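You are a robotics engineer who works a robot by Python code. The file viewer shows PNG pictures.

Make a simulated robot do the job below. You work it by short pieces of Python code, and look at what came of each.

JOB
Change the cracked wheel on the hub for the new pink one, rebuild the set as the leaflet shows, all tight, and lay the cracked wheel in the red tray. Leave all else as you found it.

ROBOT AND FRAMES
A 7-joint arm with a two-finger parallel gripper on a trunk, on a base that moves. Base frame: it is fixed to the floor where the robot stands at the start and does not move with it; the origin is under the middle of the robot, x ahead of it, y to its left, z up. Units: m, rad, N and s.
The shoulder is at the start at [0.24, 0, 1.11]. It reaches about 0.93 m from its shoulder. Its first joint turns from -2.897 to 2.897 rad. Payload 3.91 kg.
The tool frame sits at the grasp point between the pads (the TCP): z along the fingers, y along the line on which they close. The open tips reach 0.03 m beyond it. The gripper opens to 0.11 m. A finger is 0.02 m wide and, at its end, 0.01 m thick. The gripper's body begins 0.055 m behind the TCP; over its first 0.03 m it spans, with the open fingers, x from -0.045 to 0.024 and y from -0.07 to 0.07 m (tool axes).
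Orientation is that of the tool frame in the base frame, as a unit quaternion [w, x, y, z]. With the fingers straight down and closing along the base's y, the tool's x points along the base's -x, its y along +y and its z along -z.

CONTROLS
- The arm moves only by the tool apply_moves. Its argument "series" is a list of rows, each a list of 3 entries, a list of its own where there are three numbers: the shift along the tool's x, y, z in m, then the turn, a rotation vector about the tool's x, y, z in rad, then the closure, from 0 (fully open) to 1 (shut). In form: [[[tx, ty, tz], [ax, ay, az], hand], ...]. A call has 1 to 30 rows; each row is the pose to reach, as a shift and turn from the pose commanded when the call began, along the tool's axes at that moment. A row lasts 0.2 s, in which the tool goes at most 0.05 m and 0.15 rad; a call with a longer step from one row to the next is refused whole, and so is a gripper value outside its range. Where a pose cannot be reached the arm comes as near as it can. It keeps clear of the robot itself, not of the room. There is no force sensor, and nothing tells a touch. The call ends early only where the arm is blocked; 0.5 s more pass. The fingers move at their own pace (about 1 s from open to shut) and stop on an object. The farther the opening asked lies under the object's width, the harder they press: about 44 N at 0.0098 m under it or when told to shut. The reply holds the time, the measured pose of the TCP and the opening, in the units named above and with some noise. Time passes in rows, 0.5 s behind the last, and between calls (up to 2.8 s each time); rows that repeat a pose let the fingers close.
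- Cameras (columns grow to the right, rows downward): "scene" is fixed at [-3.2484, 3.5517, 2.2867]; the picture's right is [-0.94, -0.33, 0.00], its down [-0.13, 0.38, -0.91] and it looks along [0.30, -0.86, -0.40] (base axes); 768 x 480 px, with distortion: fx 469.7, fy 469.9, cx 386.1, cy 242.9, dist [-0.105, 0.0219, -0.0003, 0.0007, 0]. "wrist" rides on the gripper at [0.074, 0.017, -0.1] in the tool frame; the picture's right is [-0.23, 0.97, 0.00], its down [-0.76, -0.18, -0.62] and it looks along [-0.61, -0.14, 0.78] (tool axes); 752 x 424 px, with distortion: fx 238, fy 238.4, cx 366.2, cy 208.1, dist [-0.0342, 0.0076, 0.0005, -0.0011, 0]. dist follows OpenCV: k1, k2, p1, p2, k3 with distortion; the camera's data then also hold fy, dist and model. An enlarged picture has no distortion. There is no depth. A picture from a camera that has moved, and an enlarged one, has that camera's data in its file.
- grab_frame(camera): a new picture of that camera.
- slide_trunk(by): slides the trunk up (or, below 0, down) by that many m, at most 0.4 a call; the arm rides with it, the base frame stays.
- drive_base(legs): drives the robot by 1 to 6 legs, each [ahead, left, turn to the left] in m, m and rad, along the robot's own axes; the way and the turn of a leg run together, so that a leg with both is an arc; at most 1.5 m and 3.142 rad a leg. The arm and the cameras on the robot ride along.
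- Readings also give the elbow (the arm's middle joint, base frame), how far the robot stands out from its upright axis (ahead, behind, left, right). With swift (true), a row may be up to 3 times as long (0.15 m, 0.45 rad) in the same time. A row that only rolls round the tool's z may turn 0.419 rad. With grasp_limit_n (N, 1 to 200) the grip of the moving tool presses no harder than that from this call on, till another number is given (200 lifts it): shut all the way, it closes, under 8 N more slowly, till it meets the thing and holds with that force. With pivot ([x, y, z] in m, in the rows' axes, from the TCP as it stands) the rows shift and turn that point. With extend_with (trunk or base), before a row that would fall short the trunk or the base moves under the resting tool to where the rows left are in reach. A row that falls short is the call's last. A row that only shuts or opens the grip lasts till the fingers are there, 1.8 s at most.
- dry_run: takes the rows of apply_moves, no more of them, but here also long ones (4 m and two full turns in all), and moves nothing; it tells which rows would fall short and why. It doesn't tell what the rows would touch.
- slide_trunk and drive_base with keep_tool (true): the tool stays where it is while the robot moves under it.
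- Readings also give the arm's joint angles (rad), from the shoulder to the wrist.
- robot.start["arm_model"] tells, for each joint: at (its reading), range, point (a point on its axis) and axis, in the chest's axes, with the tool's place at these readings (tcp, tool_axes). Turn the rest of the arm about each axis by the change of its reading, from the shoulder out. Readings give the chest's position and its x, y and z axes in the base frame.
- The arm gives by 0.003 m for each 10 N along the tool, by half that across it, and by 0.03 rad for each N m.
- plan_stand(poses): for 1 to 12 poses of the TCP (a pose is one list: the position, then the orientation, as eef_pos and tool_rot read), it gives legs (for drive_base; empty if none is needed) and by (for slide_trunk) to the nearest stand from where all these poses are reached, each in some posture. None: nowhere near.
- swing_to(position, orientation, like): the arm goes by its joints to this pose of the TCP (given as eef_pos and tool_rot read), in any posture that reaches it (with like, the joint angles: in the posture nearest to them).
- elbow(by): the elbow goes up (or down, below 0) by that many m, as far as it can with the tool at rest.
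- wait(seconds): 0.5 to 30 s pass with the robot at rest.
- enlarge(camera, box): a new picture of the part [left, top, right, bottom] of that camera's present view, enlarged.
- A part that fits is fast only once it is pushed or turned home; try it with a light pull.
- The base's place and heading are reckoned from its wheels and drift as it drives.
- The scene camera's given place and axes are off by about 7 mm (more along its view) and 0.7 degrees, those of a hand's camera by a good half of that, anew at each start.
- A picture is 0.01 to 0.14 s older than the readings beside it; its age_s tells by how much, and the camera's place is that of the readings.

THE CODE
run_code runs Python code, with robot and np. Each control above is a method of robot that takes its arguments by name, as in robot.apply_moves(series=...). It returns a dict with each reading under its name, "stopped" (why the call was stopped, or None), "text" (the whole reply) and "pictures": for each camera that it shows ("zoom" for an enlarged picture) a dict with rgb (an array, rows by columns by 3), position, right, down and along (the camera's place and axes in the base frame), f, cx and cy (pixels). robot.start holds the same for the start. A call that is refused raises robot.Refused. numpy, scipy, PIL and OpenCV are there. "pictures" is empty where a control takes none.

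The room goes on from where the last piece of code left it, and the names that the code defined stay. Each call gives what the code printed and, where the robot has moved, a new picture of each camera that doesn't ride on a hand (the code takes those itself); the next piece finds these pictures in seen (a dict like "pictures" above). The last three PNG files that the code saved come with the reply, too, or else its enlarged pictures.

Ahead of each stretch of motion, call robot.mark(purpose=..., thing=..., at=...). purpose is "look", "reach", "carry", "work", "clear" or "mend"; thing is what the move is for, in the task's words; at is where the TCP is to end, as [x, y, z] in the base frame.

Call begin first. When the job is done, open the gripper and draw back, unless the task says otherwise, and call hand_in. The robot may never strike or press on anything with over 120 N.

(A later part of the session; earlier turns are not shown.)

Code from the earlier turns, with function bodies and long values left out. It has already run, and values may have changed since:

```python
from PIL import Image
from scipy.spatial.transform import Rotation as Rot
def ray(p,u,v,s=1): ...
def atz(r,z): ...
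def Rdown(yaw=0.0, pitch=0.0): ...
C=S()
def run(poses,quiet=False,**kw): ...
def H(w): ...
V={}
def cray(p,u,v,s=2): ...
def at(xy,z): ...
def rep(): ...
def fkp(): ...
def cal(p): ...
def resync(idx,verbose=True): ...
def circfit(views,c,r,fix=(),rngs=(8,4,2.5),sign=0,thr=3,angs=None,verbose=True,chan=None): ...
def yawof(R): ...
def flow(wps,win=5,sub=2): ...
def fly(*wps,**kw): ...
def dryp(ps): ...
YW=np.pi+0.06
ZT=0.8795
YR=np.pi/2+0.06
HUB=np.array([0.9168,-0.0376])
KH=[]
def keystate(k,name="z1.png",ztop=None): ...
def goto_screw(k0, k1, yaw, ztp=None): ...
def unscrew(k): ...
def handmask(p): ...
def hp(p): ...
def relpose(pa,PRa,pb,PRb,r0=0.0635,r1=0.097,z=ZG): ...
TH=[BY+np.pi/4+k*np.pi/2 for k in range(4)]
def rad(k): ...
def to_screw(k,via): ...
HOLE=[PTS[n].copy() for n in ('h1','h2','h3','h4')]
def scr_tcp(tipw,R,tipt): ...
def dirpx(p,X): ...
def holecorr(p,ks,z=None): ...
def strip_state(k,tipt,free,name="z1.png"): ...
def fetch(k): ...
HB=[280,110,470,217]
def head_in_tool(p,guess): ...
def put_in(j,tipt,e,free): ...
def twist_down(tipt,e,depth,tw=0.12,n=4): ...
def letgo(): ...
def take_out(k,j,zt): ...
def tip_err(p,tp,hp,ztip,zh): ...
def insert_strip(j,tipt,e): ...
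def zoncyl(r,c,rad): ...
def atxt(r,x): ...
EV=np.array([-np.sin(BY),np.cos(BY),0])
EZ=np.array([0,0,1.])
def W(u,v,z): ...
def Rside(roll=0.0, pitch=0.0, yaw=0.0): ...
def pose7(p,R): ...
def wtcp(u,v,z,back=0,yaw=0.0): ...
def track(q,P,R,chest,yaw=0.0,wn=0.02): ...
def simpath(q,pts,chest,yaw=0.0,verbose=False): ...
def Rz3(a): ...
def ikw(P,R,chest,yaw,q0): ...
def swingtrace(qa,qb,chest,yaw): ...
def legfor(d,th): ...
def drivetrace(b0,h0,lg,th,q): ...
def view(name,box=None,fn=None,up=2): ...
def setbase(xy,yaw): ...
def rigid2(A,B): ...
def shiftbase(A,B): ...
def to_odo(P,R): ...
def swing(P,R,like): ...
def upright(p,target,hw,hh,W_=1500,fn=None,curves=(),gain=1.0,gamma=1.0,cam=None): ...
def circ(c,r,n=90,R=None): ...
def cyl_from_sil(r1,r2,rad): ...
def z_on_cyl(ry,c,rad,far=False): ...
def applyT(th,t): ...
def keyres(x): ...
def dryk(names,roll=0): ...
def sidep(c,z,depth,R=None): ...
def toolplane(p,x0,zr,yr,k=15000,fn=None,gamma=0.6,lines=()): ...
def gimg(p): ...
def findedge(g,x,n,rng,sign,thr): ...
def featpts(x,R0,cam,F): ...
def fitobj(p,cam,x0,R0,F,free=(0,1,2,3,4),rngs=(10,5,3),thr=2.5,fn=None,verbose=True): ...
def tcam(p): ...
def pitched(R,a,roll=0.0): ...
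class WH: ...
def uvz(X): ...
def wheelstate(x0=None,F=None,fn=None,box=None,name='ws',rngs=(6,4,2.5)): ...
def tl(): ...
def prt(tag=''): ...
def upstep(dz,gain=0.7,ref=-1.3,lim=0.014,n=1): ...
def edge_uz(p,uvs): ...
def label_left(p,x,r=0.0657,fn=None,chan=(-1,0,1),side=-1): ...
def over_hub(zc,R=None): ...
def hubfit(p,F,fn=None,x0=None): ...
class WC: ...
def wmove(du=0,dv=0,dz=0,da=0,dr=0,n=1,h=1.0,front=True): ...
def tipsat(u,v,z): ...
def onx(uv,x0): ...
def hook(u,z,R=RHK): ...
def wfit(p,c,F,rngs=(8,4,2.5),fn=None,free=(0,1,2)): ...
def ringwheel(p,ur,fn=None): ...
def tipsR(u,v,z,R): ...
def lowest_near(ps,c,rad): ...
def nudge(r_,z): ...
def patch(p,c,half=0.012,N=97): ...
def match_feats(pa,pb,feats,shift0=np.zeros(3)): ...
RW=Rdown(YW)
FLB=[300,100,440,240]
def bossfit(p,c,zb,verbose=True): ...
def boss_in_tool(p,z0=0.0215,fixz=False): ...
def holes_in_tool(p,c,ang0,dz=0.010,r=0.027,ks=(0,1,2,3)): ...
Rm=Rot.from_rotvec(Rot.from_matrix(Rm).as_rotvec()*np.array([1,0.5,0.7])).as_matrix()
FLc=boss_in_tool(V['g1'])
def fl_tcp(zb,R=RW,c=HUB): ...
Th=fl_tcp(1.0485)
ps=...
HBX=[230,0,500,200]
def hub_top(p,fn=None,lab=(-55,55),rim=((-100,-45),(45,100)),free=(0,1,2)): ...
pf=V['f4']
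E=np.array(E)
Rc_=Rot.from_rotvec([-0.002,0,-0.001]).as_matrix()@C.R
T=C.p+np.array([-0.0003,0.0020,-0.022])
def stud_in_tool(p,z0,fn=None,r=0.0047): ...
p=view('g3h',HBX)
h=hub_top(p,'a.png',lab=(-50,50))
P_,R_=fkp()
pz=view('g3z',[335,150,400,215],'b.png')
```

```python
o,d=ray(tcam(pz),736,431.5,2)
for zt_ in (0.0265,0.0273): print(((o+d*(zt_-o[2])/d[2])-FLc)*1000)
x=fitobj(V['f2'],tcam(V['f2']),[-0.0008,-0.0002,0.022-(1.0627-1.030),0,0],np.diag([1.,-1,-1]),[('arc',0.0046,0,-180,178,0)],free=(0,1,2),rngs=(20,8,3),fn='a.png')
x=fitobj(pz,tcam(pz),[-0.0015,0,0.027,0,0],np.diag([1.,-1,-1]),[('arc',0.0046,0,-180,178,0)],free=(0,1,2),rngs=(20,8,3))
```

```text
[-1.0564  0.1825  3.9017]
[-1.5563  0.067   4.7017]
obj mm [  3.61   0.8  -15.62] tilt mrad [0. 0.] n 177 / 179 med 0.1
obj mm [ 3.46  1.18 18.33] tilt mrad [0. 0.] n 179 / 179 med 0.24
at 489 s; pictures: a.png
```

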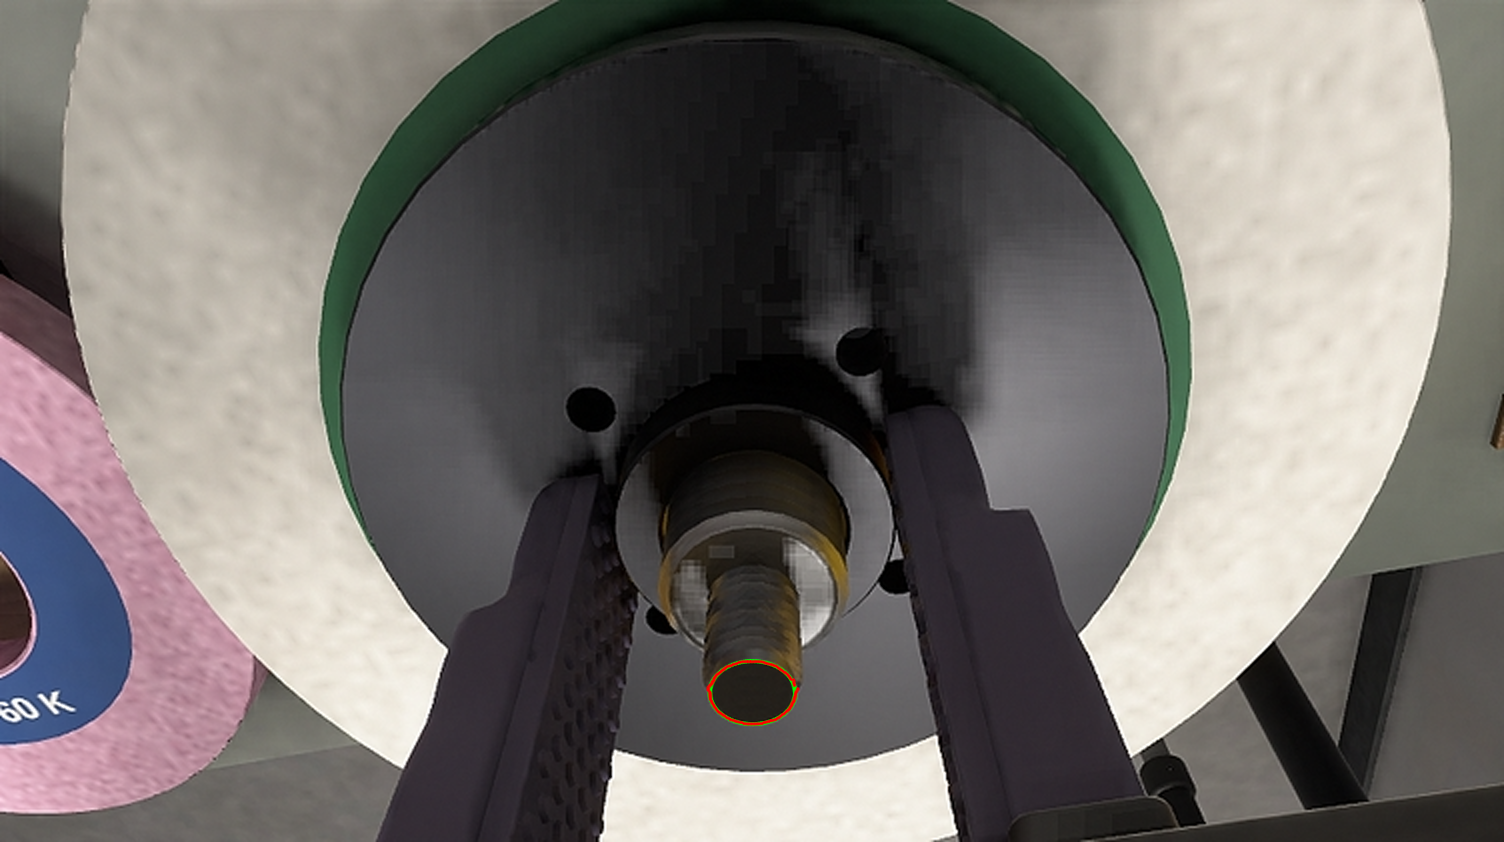

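```python
Rc_=Rot.from_rotvec([-0.002,-0.001,-0.004]).as_matrix()@C.R
T=C.p+np.array([-0.0011,0,0])
run([(T-EZ*z,Rc_,1.0) for z in (0.0005,0.002,0.005,0.008,0.011)]);rep()
lag=(fkp()[0]-C.p)[2]
if lag<0.0015:
    fly((at(T,1.058),None,None,0.009),(at(T,1.0518),None,None,0.003));rep()
p=view('g4h',[260,60,470,260],'a.png');h=hub_top(p,lab=(-100,100),rim=());P_,R_=fkp();print(h,'off mm',((P_+R_@(FLc+[0,0,0.02])-h)*1000).round(2),'yaw',yawof(R_)-YW)
h2=hub_top(V['f2'],lab=(-100,100),rim=());P_,R_=cal(V['f2'])['tool'];print(h2,'ref off mm',((P_+R_@(boss_in_tool(V['f2'])+[0,0,0.02])-h2)*1000).round(2),yawof(R_)-YW)
```

```text
t 490.4 cmd [ 0.9175 -0.0373  1.079 ] dp mm [-1.8 -3.5 -1.6] dr [-0.004  0.001 -0.007] w 0.0394 q [-1.452, 1.737, 1.309, 2.084, 1.292, 1.705, -0.717] cz 1.1548
FK [ 0.9168 -0.0372  1.0787] err mm [-0.76  0.08 -0.29] rot mrad [-3.  -2.9 -0.1] w 0.0394 q [-1.452  1.737  1.309  2.084  1.292  1.705 -0.717] [0.4427, -0.1935, 1.1548]
rows 7
t 492.1 cmd [ 0.9175 -0.0373  1.0518] dp mm [-0.5 -3.6  1.5] dr [ 0.004 -0.001 -0.007] w 0.0394 q [-1.454, 1.712, 1.36, 2.108, 1.342, 1.676, -0.726] cz 1.1549
FK [ 0.9166 -0.037   1.054 ] err mm [-0.91  0.3   2.25] rot mrad [ 4.5 -0.6  1.8] w 0.0394 q [-1.454  1.712  1.36   2.108  1.342  1.676 -0.726] [0.4426, -0.1937, 1.1549]
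[ 0.9163 -0.0368  1.0111] off mm [-0.15 -0.12  0.32] yaw -6.286366567215431
[ 0.9165 -0.0371  1.0101] ref off mm [-0.13  0.    0.06] -6.285269586359432
at 492 s; pictures: scene, a.png
```

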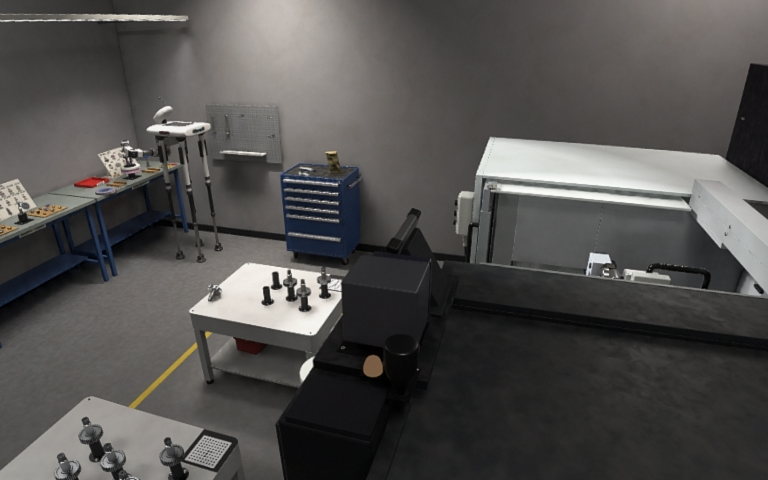

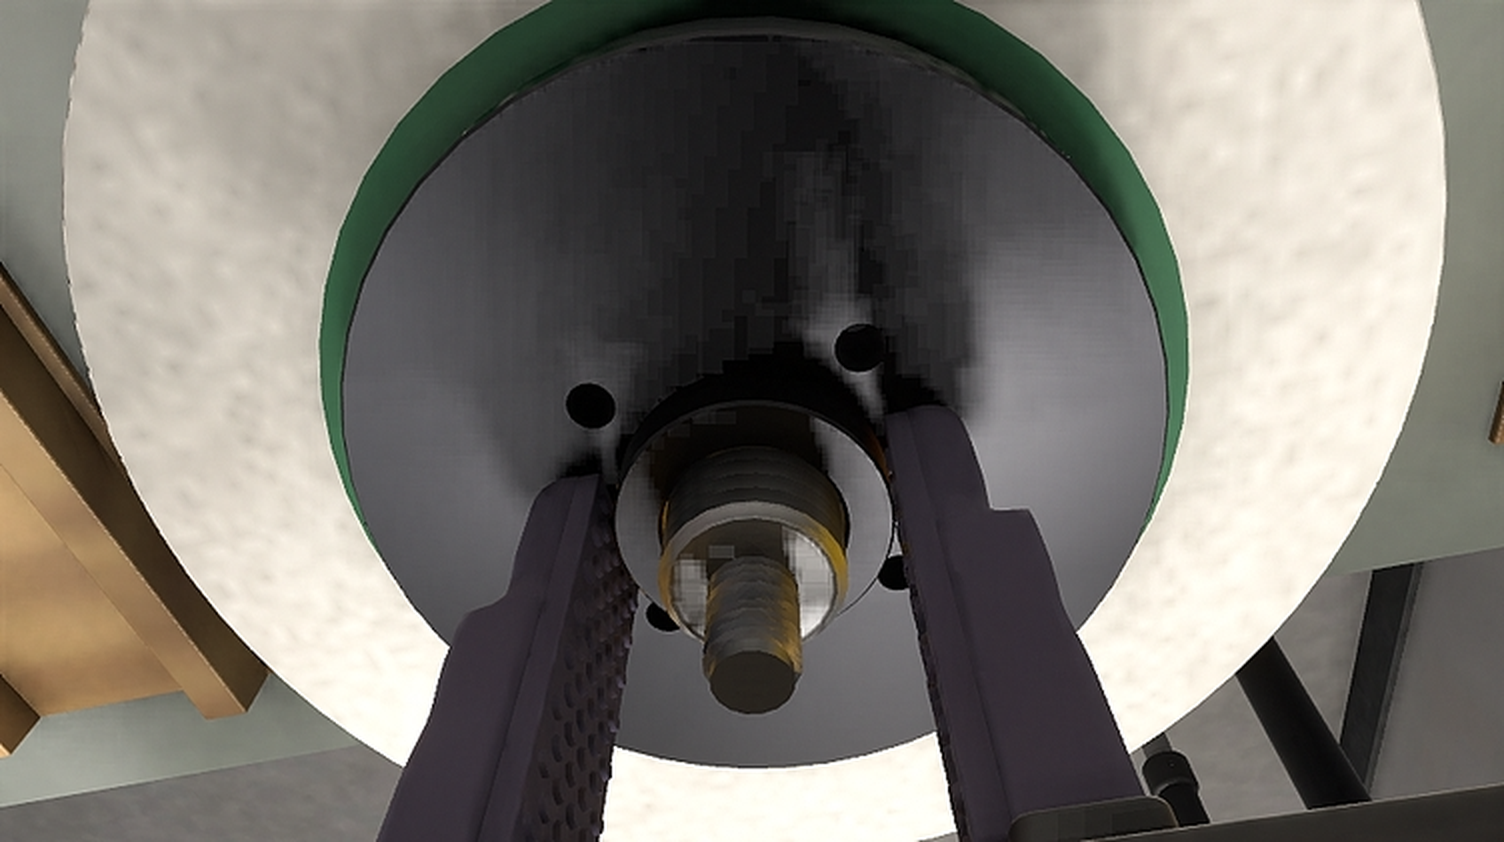

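```python
for nm in ('hh','h','h0'): print(nm,V[nm]['cmd'][0],yawof(V[nm]['cmd'][1]),V[nm]['r']['gripper_width'])
Image.fromarray(V['hh']['rgb']).resize((1504,842),Image.LANCZOS).save('a.png');Image.fromarray(V['h']['rgb']).resize((1504,842),Image.LANCZOS).save('b.png');Image.fromarray(V['kz']['rgb']).resize((1504,842),Image.LANCZOS).save('c.png')
for kh in KH[:40]: print(kh[0],round(kh[1]/2/np.pi,2),(kh[4][0]*1000).round(2),round(yawof(kh[2]['cmd'][1]),2),kh[2]['q'][6])
```

```text
hh [ 0.8932 -0.0165  1.058 ] 2.416194490192345 0.0087
h [ 0.898  -0.4653  0.9403] -3.0815926535897935 0.0087
h0 [ 0.898  -0.4653  0.9345] -3.0815926535897935 0.0185
3 0.0 [-0.28  0.77  1.48] -0.5 2.957
3 0.0 [-0.19 -0.31 -3.49] -0.3 2.768
3 0.92 [-0.35 -0.31 -2.72] -0.89 -2.864
3 0.92 [ 0.18 -0.73  2.12] 0.09 2.384
3 0.92 [ 0.07  0.   -1.95] 0.29 2.187
3 0.92 [ 0.3   0.29 -3.5 ] 0.39 2.098
3 1.76 [-0.15 -0.03 -2.  ] -0.89 -2.868
3 1.76 [ 0.52 -0.14  2.18] 0.09 2.381
3 1.76 [ 0.16 -0.11 -3.63] 0.29 2.189
3 2.59 [-0.36 -0.03 -1.12] -0.89 -2.869
3 2.59 [-0.56  0.39  1.28] 0.09 2.384
3 2.59 [ 0.12 -0.03 -3.63] 0.29 2.192
3 3.42 [-0.26  0.14 -0.33] -0.89 -2.875
3 3.42 [0.39 0.05 1.68] 0.09 2.382
3 3.42 [ 0.03  0.04 -3.59] 0.29 2.189
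3 4.26 [-0.27 -0.43  0.27] -0.89 -2.871
at 492 s; pictures: a.png, b.png, c.png
```

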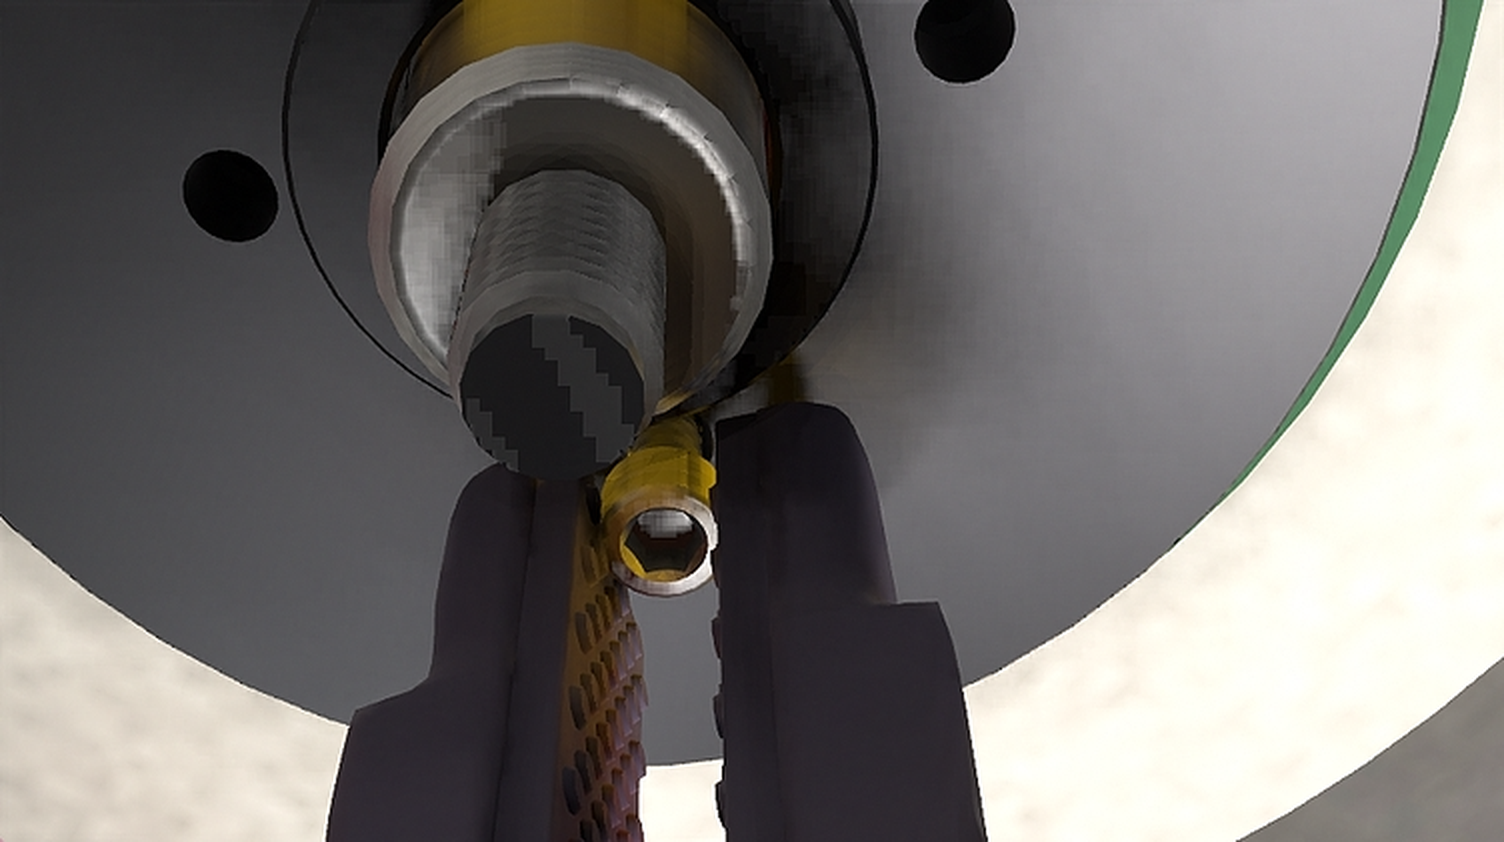

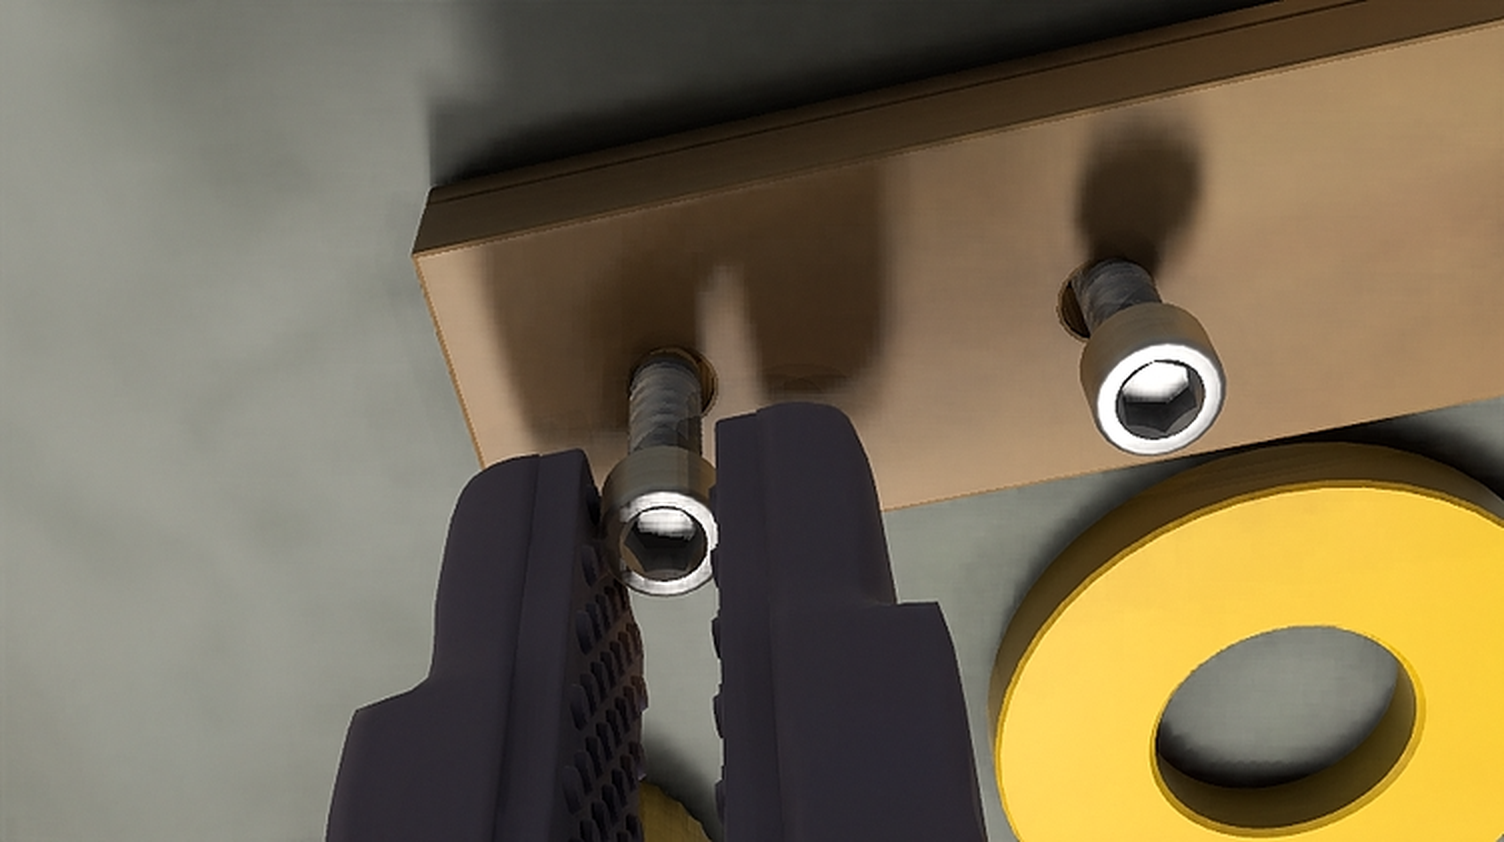

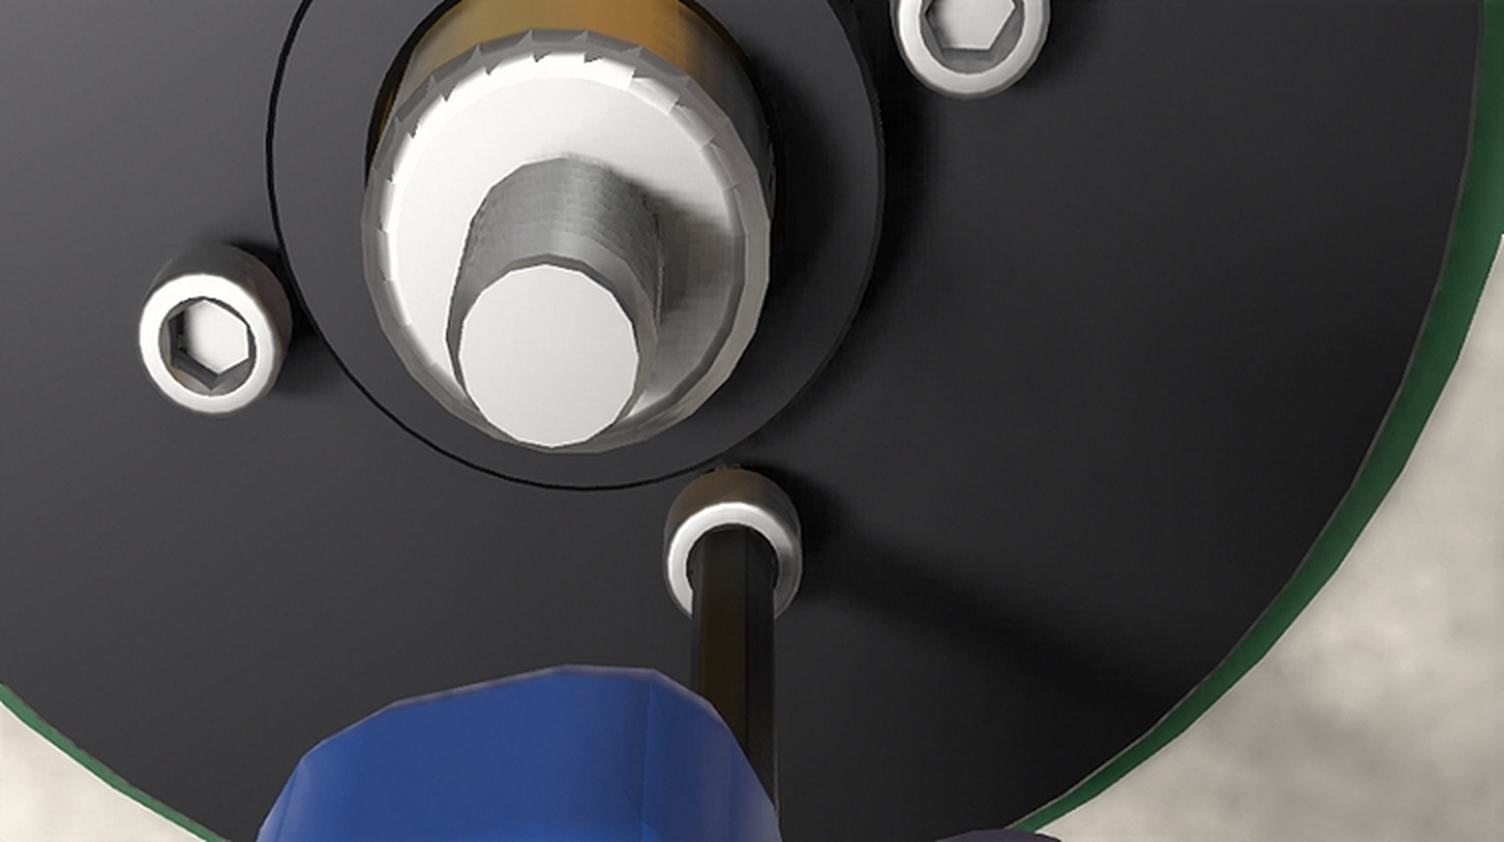

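```python
for nm in ('d0',):
    for j,uv in zip((3,2,1,0),((404,117),(475,96),(543,73),(618,50))):
        X=atz(cray(V[nm],*uv),0.9105);d=X-HOLE[j];print(j,(d[:2]*1000).round(1),'lean dir',np.arctan2(d[1],d[0]).round(2))
PSI2={k:TH[k]-np.radians(15) for k in range(4)}
XS=0.0055;ZH=0.023
def pick_tcp(c,yaw,dz=0.0):
    R=Rdown(yaw);return at(c,0.9105+dz)-R@np.array([XS,0,ZH]),R
robot.mark(purpose="clear",thing="black flange",at=[float(x) for x in C.p+[0,0,0.05]])
run([(C.p+EZ*0.001,C.R,H(0.052))],quiet=True)
view('g5h',[260,60,470,260],'a.png');
```

```text
3 [1.7 1.2] lean dir 0.6
2 [ 1.3 -0.6] lean dir -0.45
1 [2.  0.4] lean dir 0.18
0 [2.1 0.1] lean dir 0.06
at 493 s; pictures: scene, a.png
```

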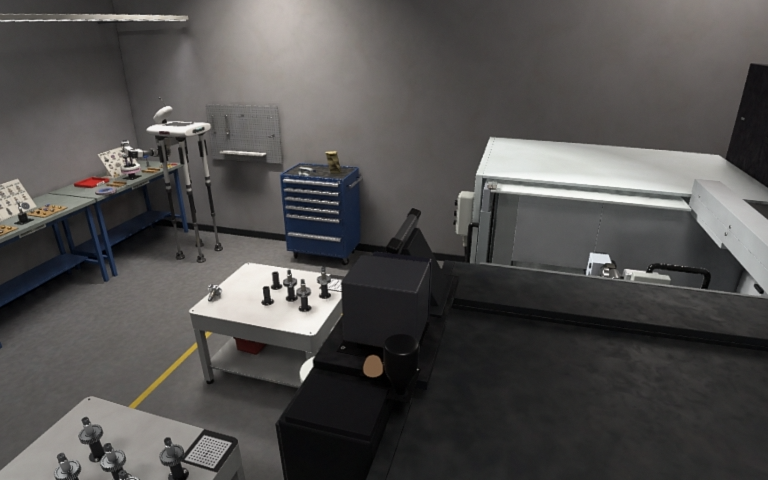

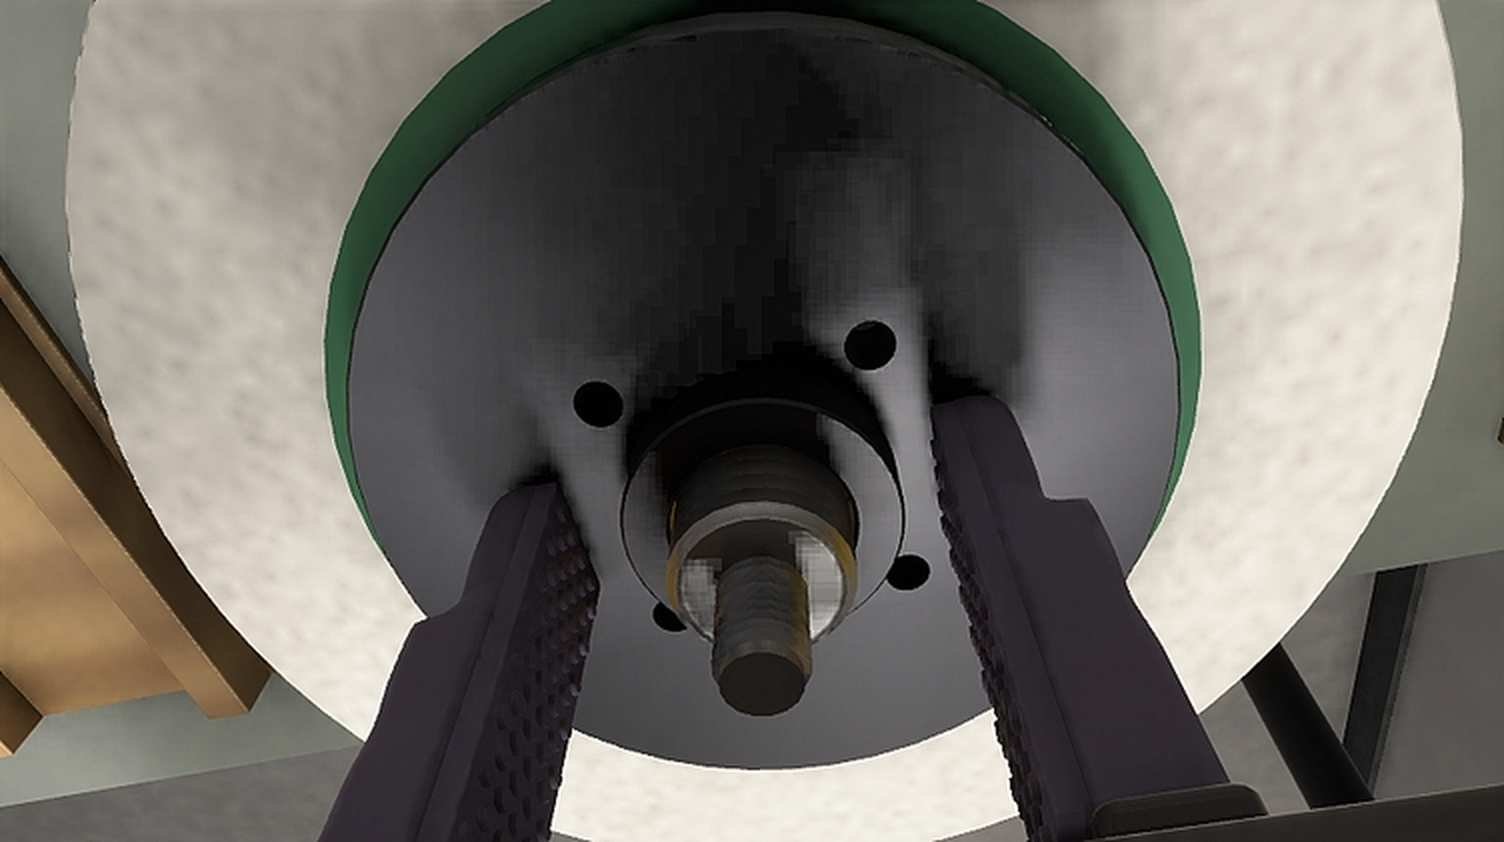

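```python
def flange_holes(p,ks=(0,1,2,3)):
    c=circfit([p],at(HUB,1.030),0.0195,fix='zr',rngs=(8,4,2),verbose=False,sign=0)[:3] if 0 else None
    out=[]
    for k in ks:
        x=fitobj(p,cal(p),np.r_[at(HUB[:2]+0.027*rad(k),1.020),0,0],np.eye(3),[('arc',0.0034,0,-180,178,0)],free=(0,1),rngs=(10,4,2.5),verbose=False);out.append(x[:3])
    return np.array(out)
for nm in ('f1','g5h'):
    Hh=flange_holes(V[nm],(0,3,2));d=Hh[0]-Hh[1];d2=Hh[1]-Hh[2];print(nm,np.arctan2(d[1],d[0])-np.pi/2,np.arctan2(d2[1],d2[0]),((Hh[0]+Hh[2])/2).round(4))
Y_=YR
T,R=pick_tcp(HOLE[0],Y_,0.014)
robot.mark(purpose="reach",thing="flange screw",at=[float(x) for x in pick_tcp(HOLE[0],Y_)[0]])
ps=flow([(at(C.p,1.105),None,None,0.03),(np.array([0.915,-0.09,1.108]),Rdown(YW-0.15),None,0.04),(np.array([0.91,-0.2,1.09]),Rdown(YW-0.5),None,0.045),(T+EZ*0.035,R,H(0.019),0.045),(T,None,None,0.018)])
print([uvz(p[0]).tolist() for p in ps[:8]]);dryp(ps);run(ps);rep()
SZ=[300,120,420,200];p=view('s0',SZ,'a.png');view('s0w',HB,'b.png');
```

```text
f1 0.05939430644853716 0.05862182233463608 [ 0.916  -0.0374  1.02  ]
g5h 0.05929173218335926 0.05899387566262786 [ 0.917 -0.037  1.02 ]
[[0.0008, 0.0003, 1.0606], [0.0008, 0.0003, 1.0789], [-0.0004, -0.0102, 1.0978], [-0.0031, -0.0356, 1.1061], [-0.0073, -0.075, 1.1035], [-0.0119, -0.1179, 1.0972], [-0.0159, -0.1608, 1.0886], [-0.0192, -0.2024, 1.0781]]
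every row is in reach
t 497.1 cmd [ 0.9078 -0.5671  0.9475] dp mm [-4.7 -2.6 -1.7] dr [ 0.001  0.004 -0.003] w 0.0196 q [-0.047, 1.639, 1.644, 1.721, 1.511, 1.487, -0.147] cz 1.1574
FK [ 0.9077 -0.5672  0.9467] err mm [-0.07 -0.1  -0.77] rot mrad [-1.   3.2  0.8] w 0.0196 q [-0.047  1.639  1.644  1.721  1.511  1.487 -0.147] [0.4402, -0.1949, 1.1574]
at 497 s; pictures: scene, a.png, b.png
```

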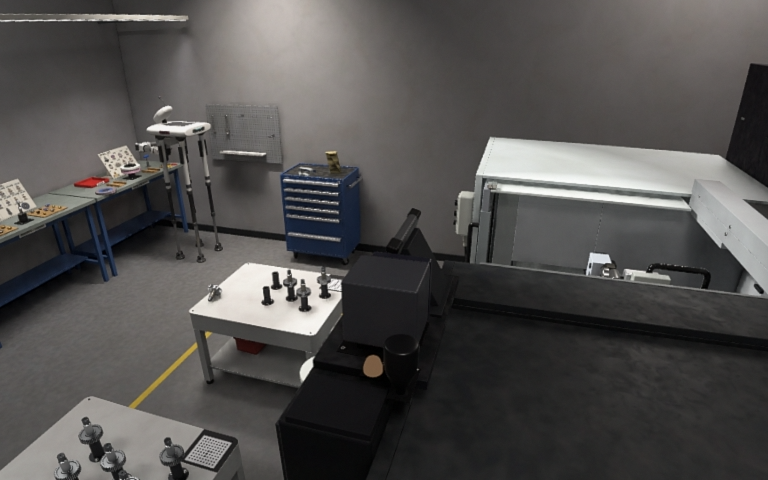

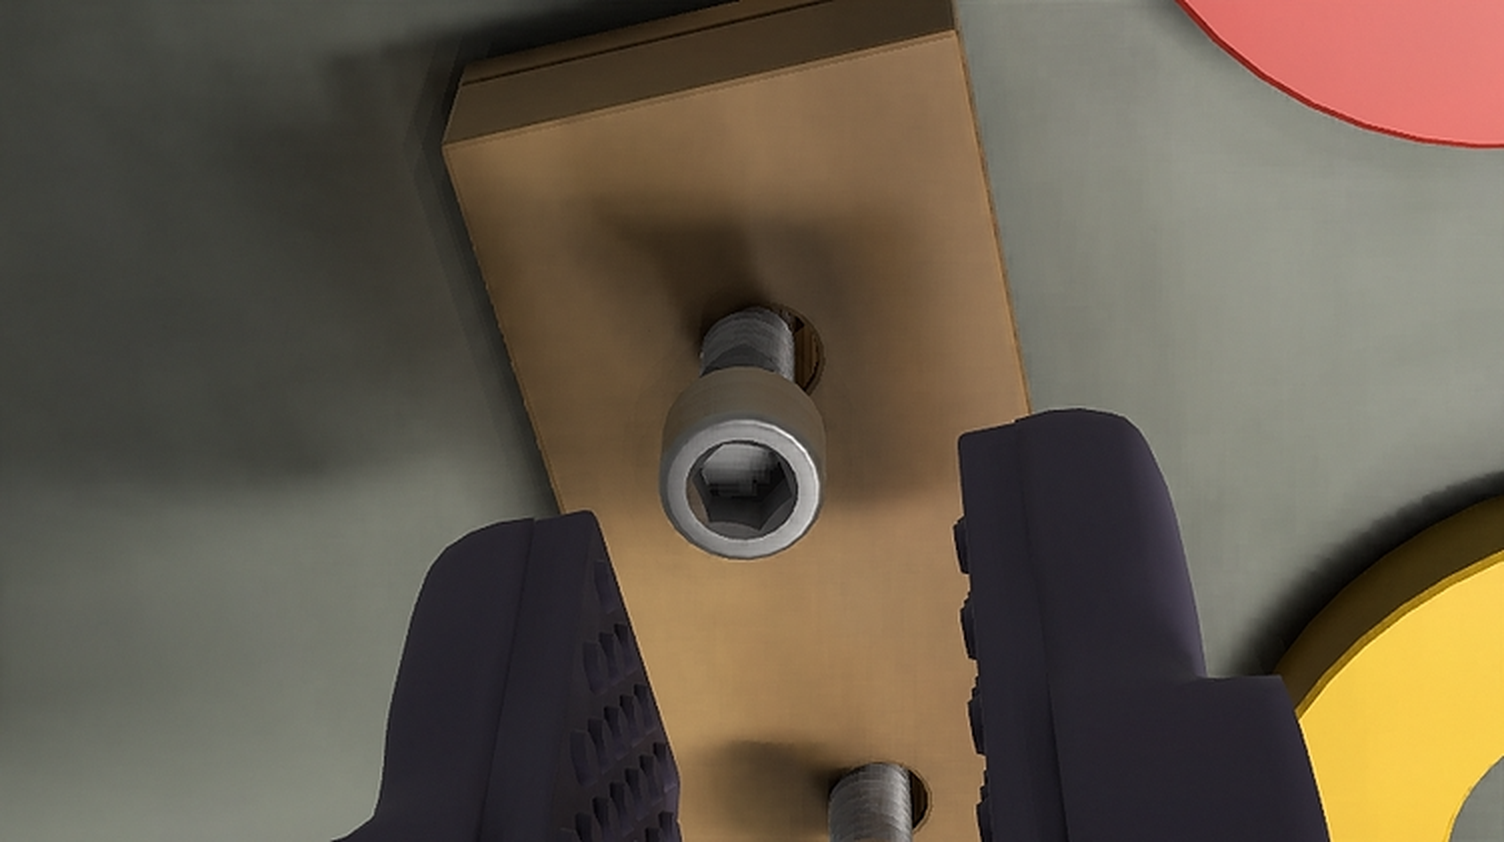

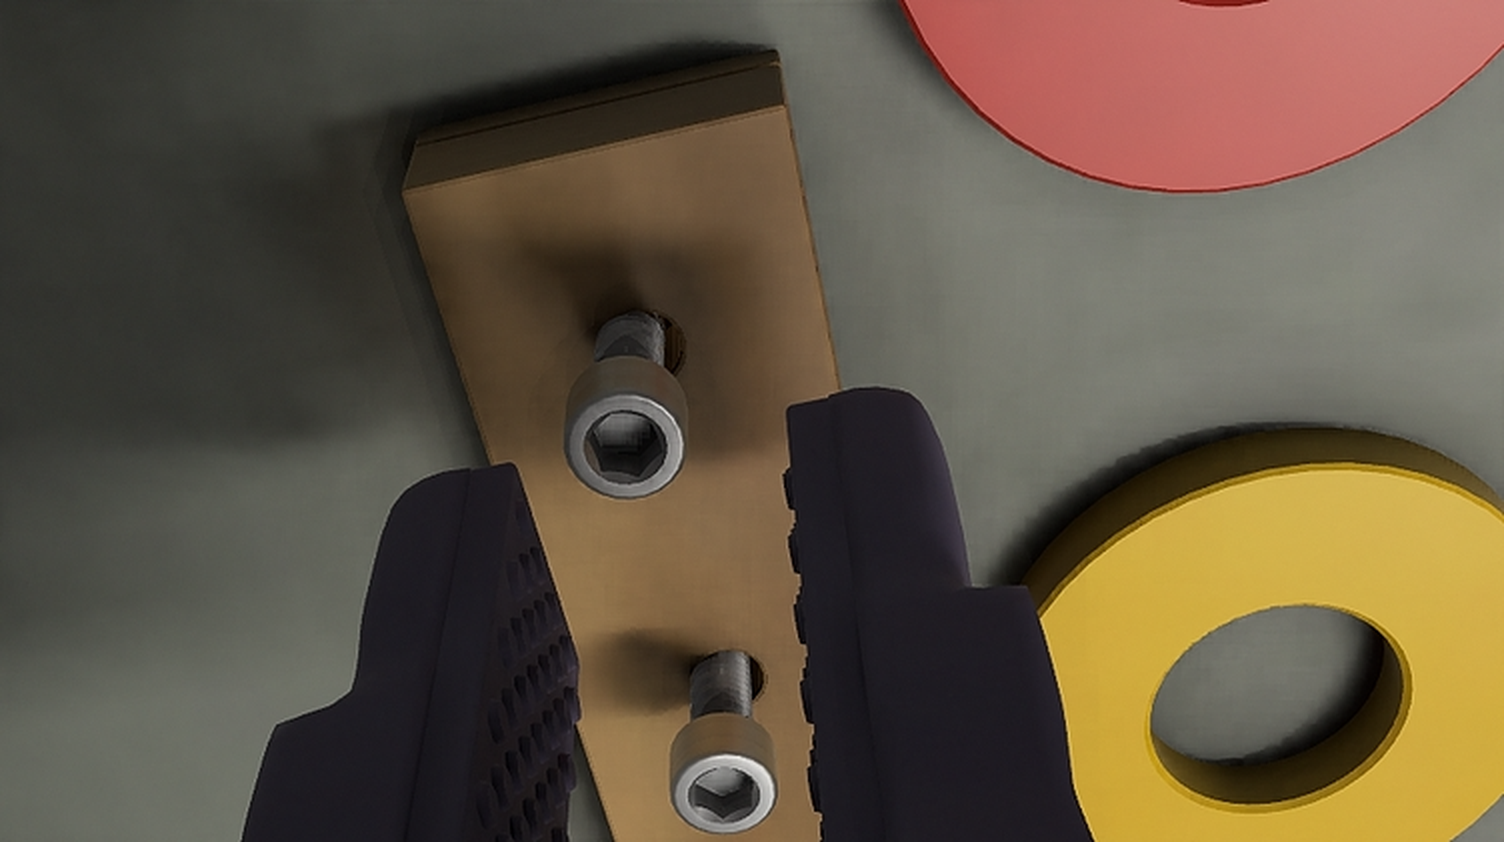

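```python
import inspect
view('s0',SZ,'a.png');view('s0w',None,'b.png');rep()
```

```text
FK [ 0.9077 -0.5672  0.9467] err mm [-0.07 -0.1  -0.77] rot mrad [-1.   3.2  0.8] w 0.0196 q [-0.047  1.639  1.644  1.721  1.511  1.487 -0.147] [0.4402, -0.1949, 1.1574]
at 497 s; pictures: a.png, b.png
```

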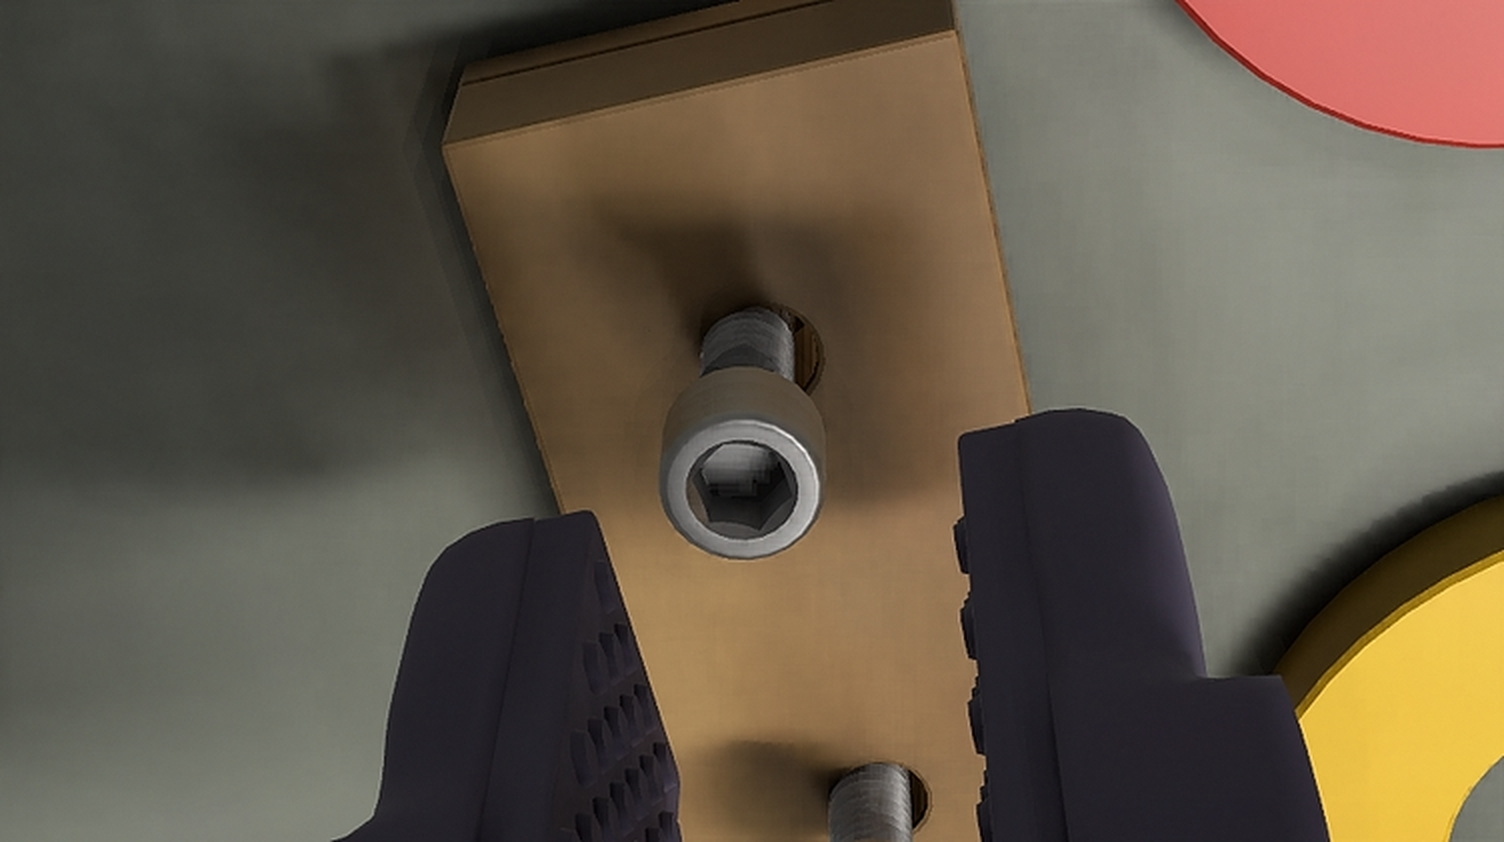

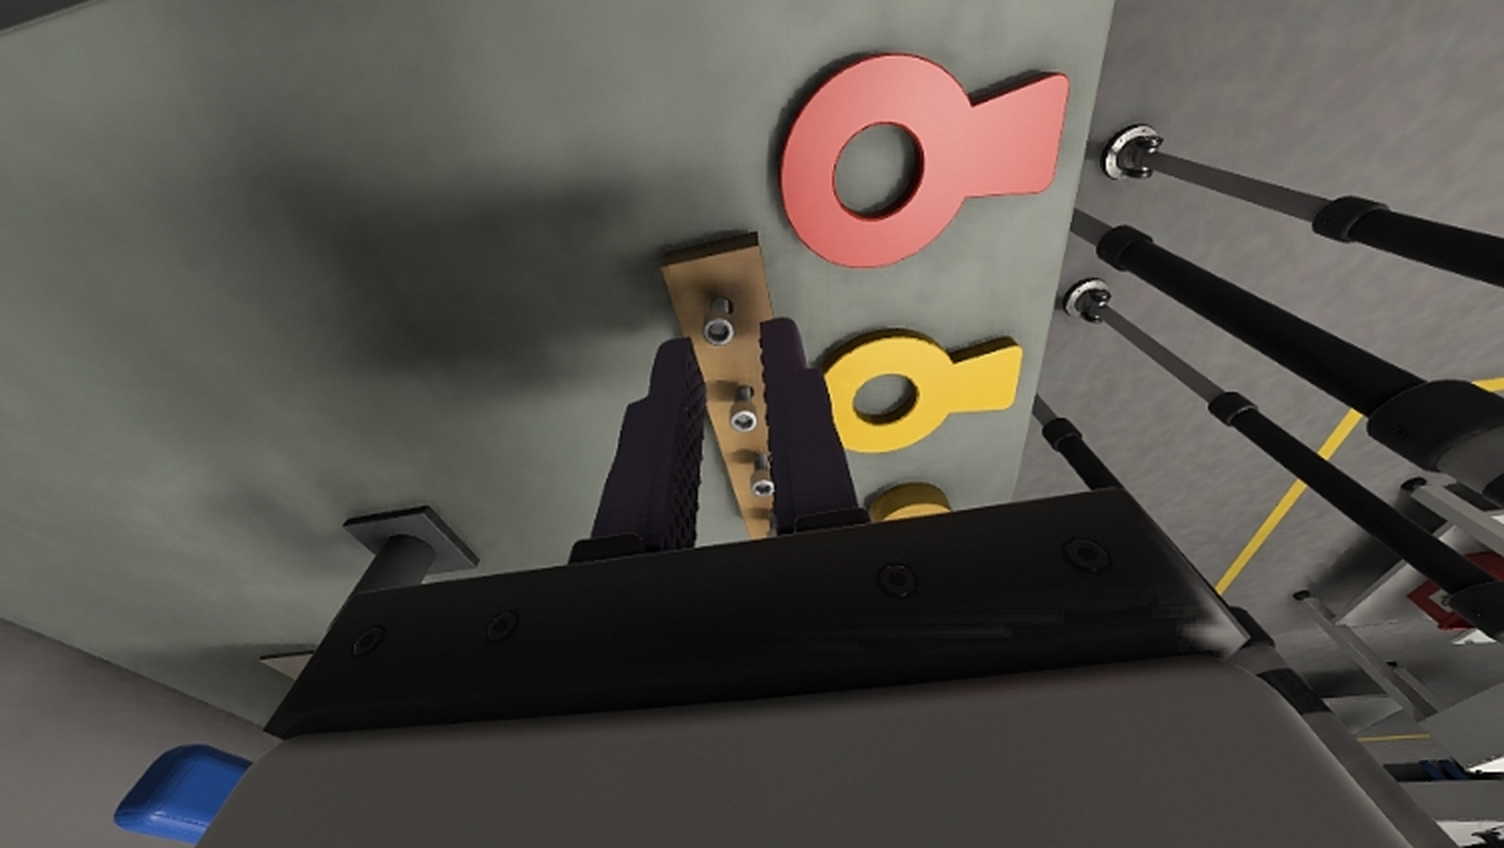

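```python
p=V['s0'];print(p['rgb'].shape,p['f'])
c=cal(p)
g=atz(cray(p,742,488),0.9105);print(g)
x=circfit([c],g,0.0045,fix='z',rngs=(6,4,2),sign=0,thr=10)
x1=circfit([c],g,0.0033,fix='z',rngs=(6,4,2),sign=1,thr=15)
print('hole',atz(cray(p,768,355),0.893),HOLE)
# other heads
pw=V['s0w']
for uv in [(718,330),(743,420),(763,487)]: print(atz(cray(pw,*uv),0.9105))
print(c['tool'])
```

```text
(421, 752, 3) 1243.4
[ 0.9109 -0.5726  0.9105]
circle [ 0.9109 -0.5724  0.9105  0.0046] n 95 inl 95 med 0.08
circle [ 0.9109 -0.5724  0.9105  0.0033] n 120 inl 120 med 0.009
hole [ 0.9096 -0.5724  0.893 ] [array([ 0.9081, -0.5726,  0.893 ]), array([ 0.906 , -0.5366,  0.8932]), array([ 0.9039, -0.5007,  0.893 ]), array([ 0.9018, -0.4647,  0.8929])]
[ 0.9109 -0.5735  0.9105]
[ 0.9086 -0.5373  0.9105]
[ 0.9059 -0.5022  0.9105]
(array([ 0.9077, -0.5672,  0.9467]), array([[ 0.0608, -0.9981, -0.0032],
       [-0.9982, -0.0608, -0.001 ],
       [ 0.0008,  0.0033, -1.    ]]))
at 497 s; pictures: none, as the robot has not moved
```

```python
P,R=pick_tcp([0.9099,-0.5724],YR,0.0005)
robot.mark(purpose="reach",thing="flange screw",at=P.tolist())
run([(0.5*(C.p+P)+[0.001,0,0],R,C.h),(P,R,C.h),(P,R,1.0)]);rep()
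p=view('s0g',SZ,'a.png')
h=head_in_tool(p,np.array([XS,0,ZH]));print(h*1000)
```

```text
t 499.0 cmd [ 0.9096 -0.5669  0.934 ] dp mm [-4.6 -4.4 -1.8] dr [-0.002  0.004 -0.003] w 0.0083 q [-0.047, 1.621, 1.663, 1.716, 1.531, 1.47, -0.143] cz 1.1574
FK [ 0.9097 -0.5668  0.9332] err mm [ 0.1   0.12 -0.84] rot mrad [-2.1  3.5  1.1] w 0.0083 q [-0.047  1.621  1.663  1.716  1.531  1.47  -0.143] [0.4401, -0.1947, 1.1574]
[ 4.8868 -0.2771 23.    ]
at 499 s; pictures: scene, a.png
```

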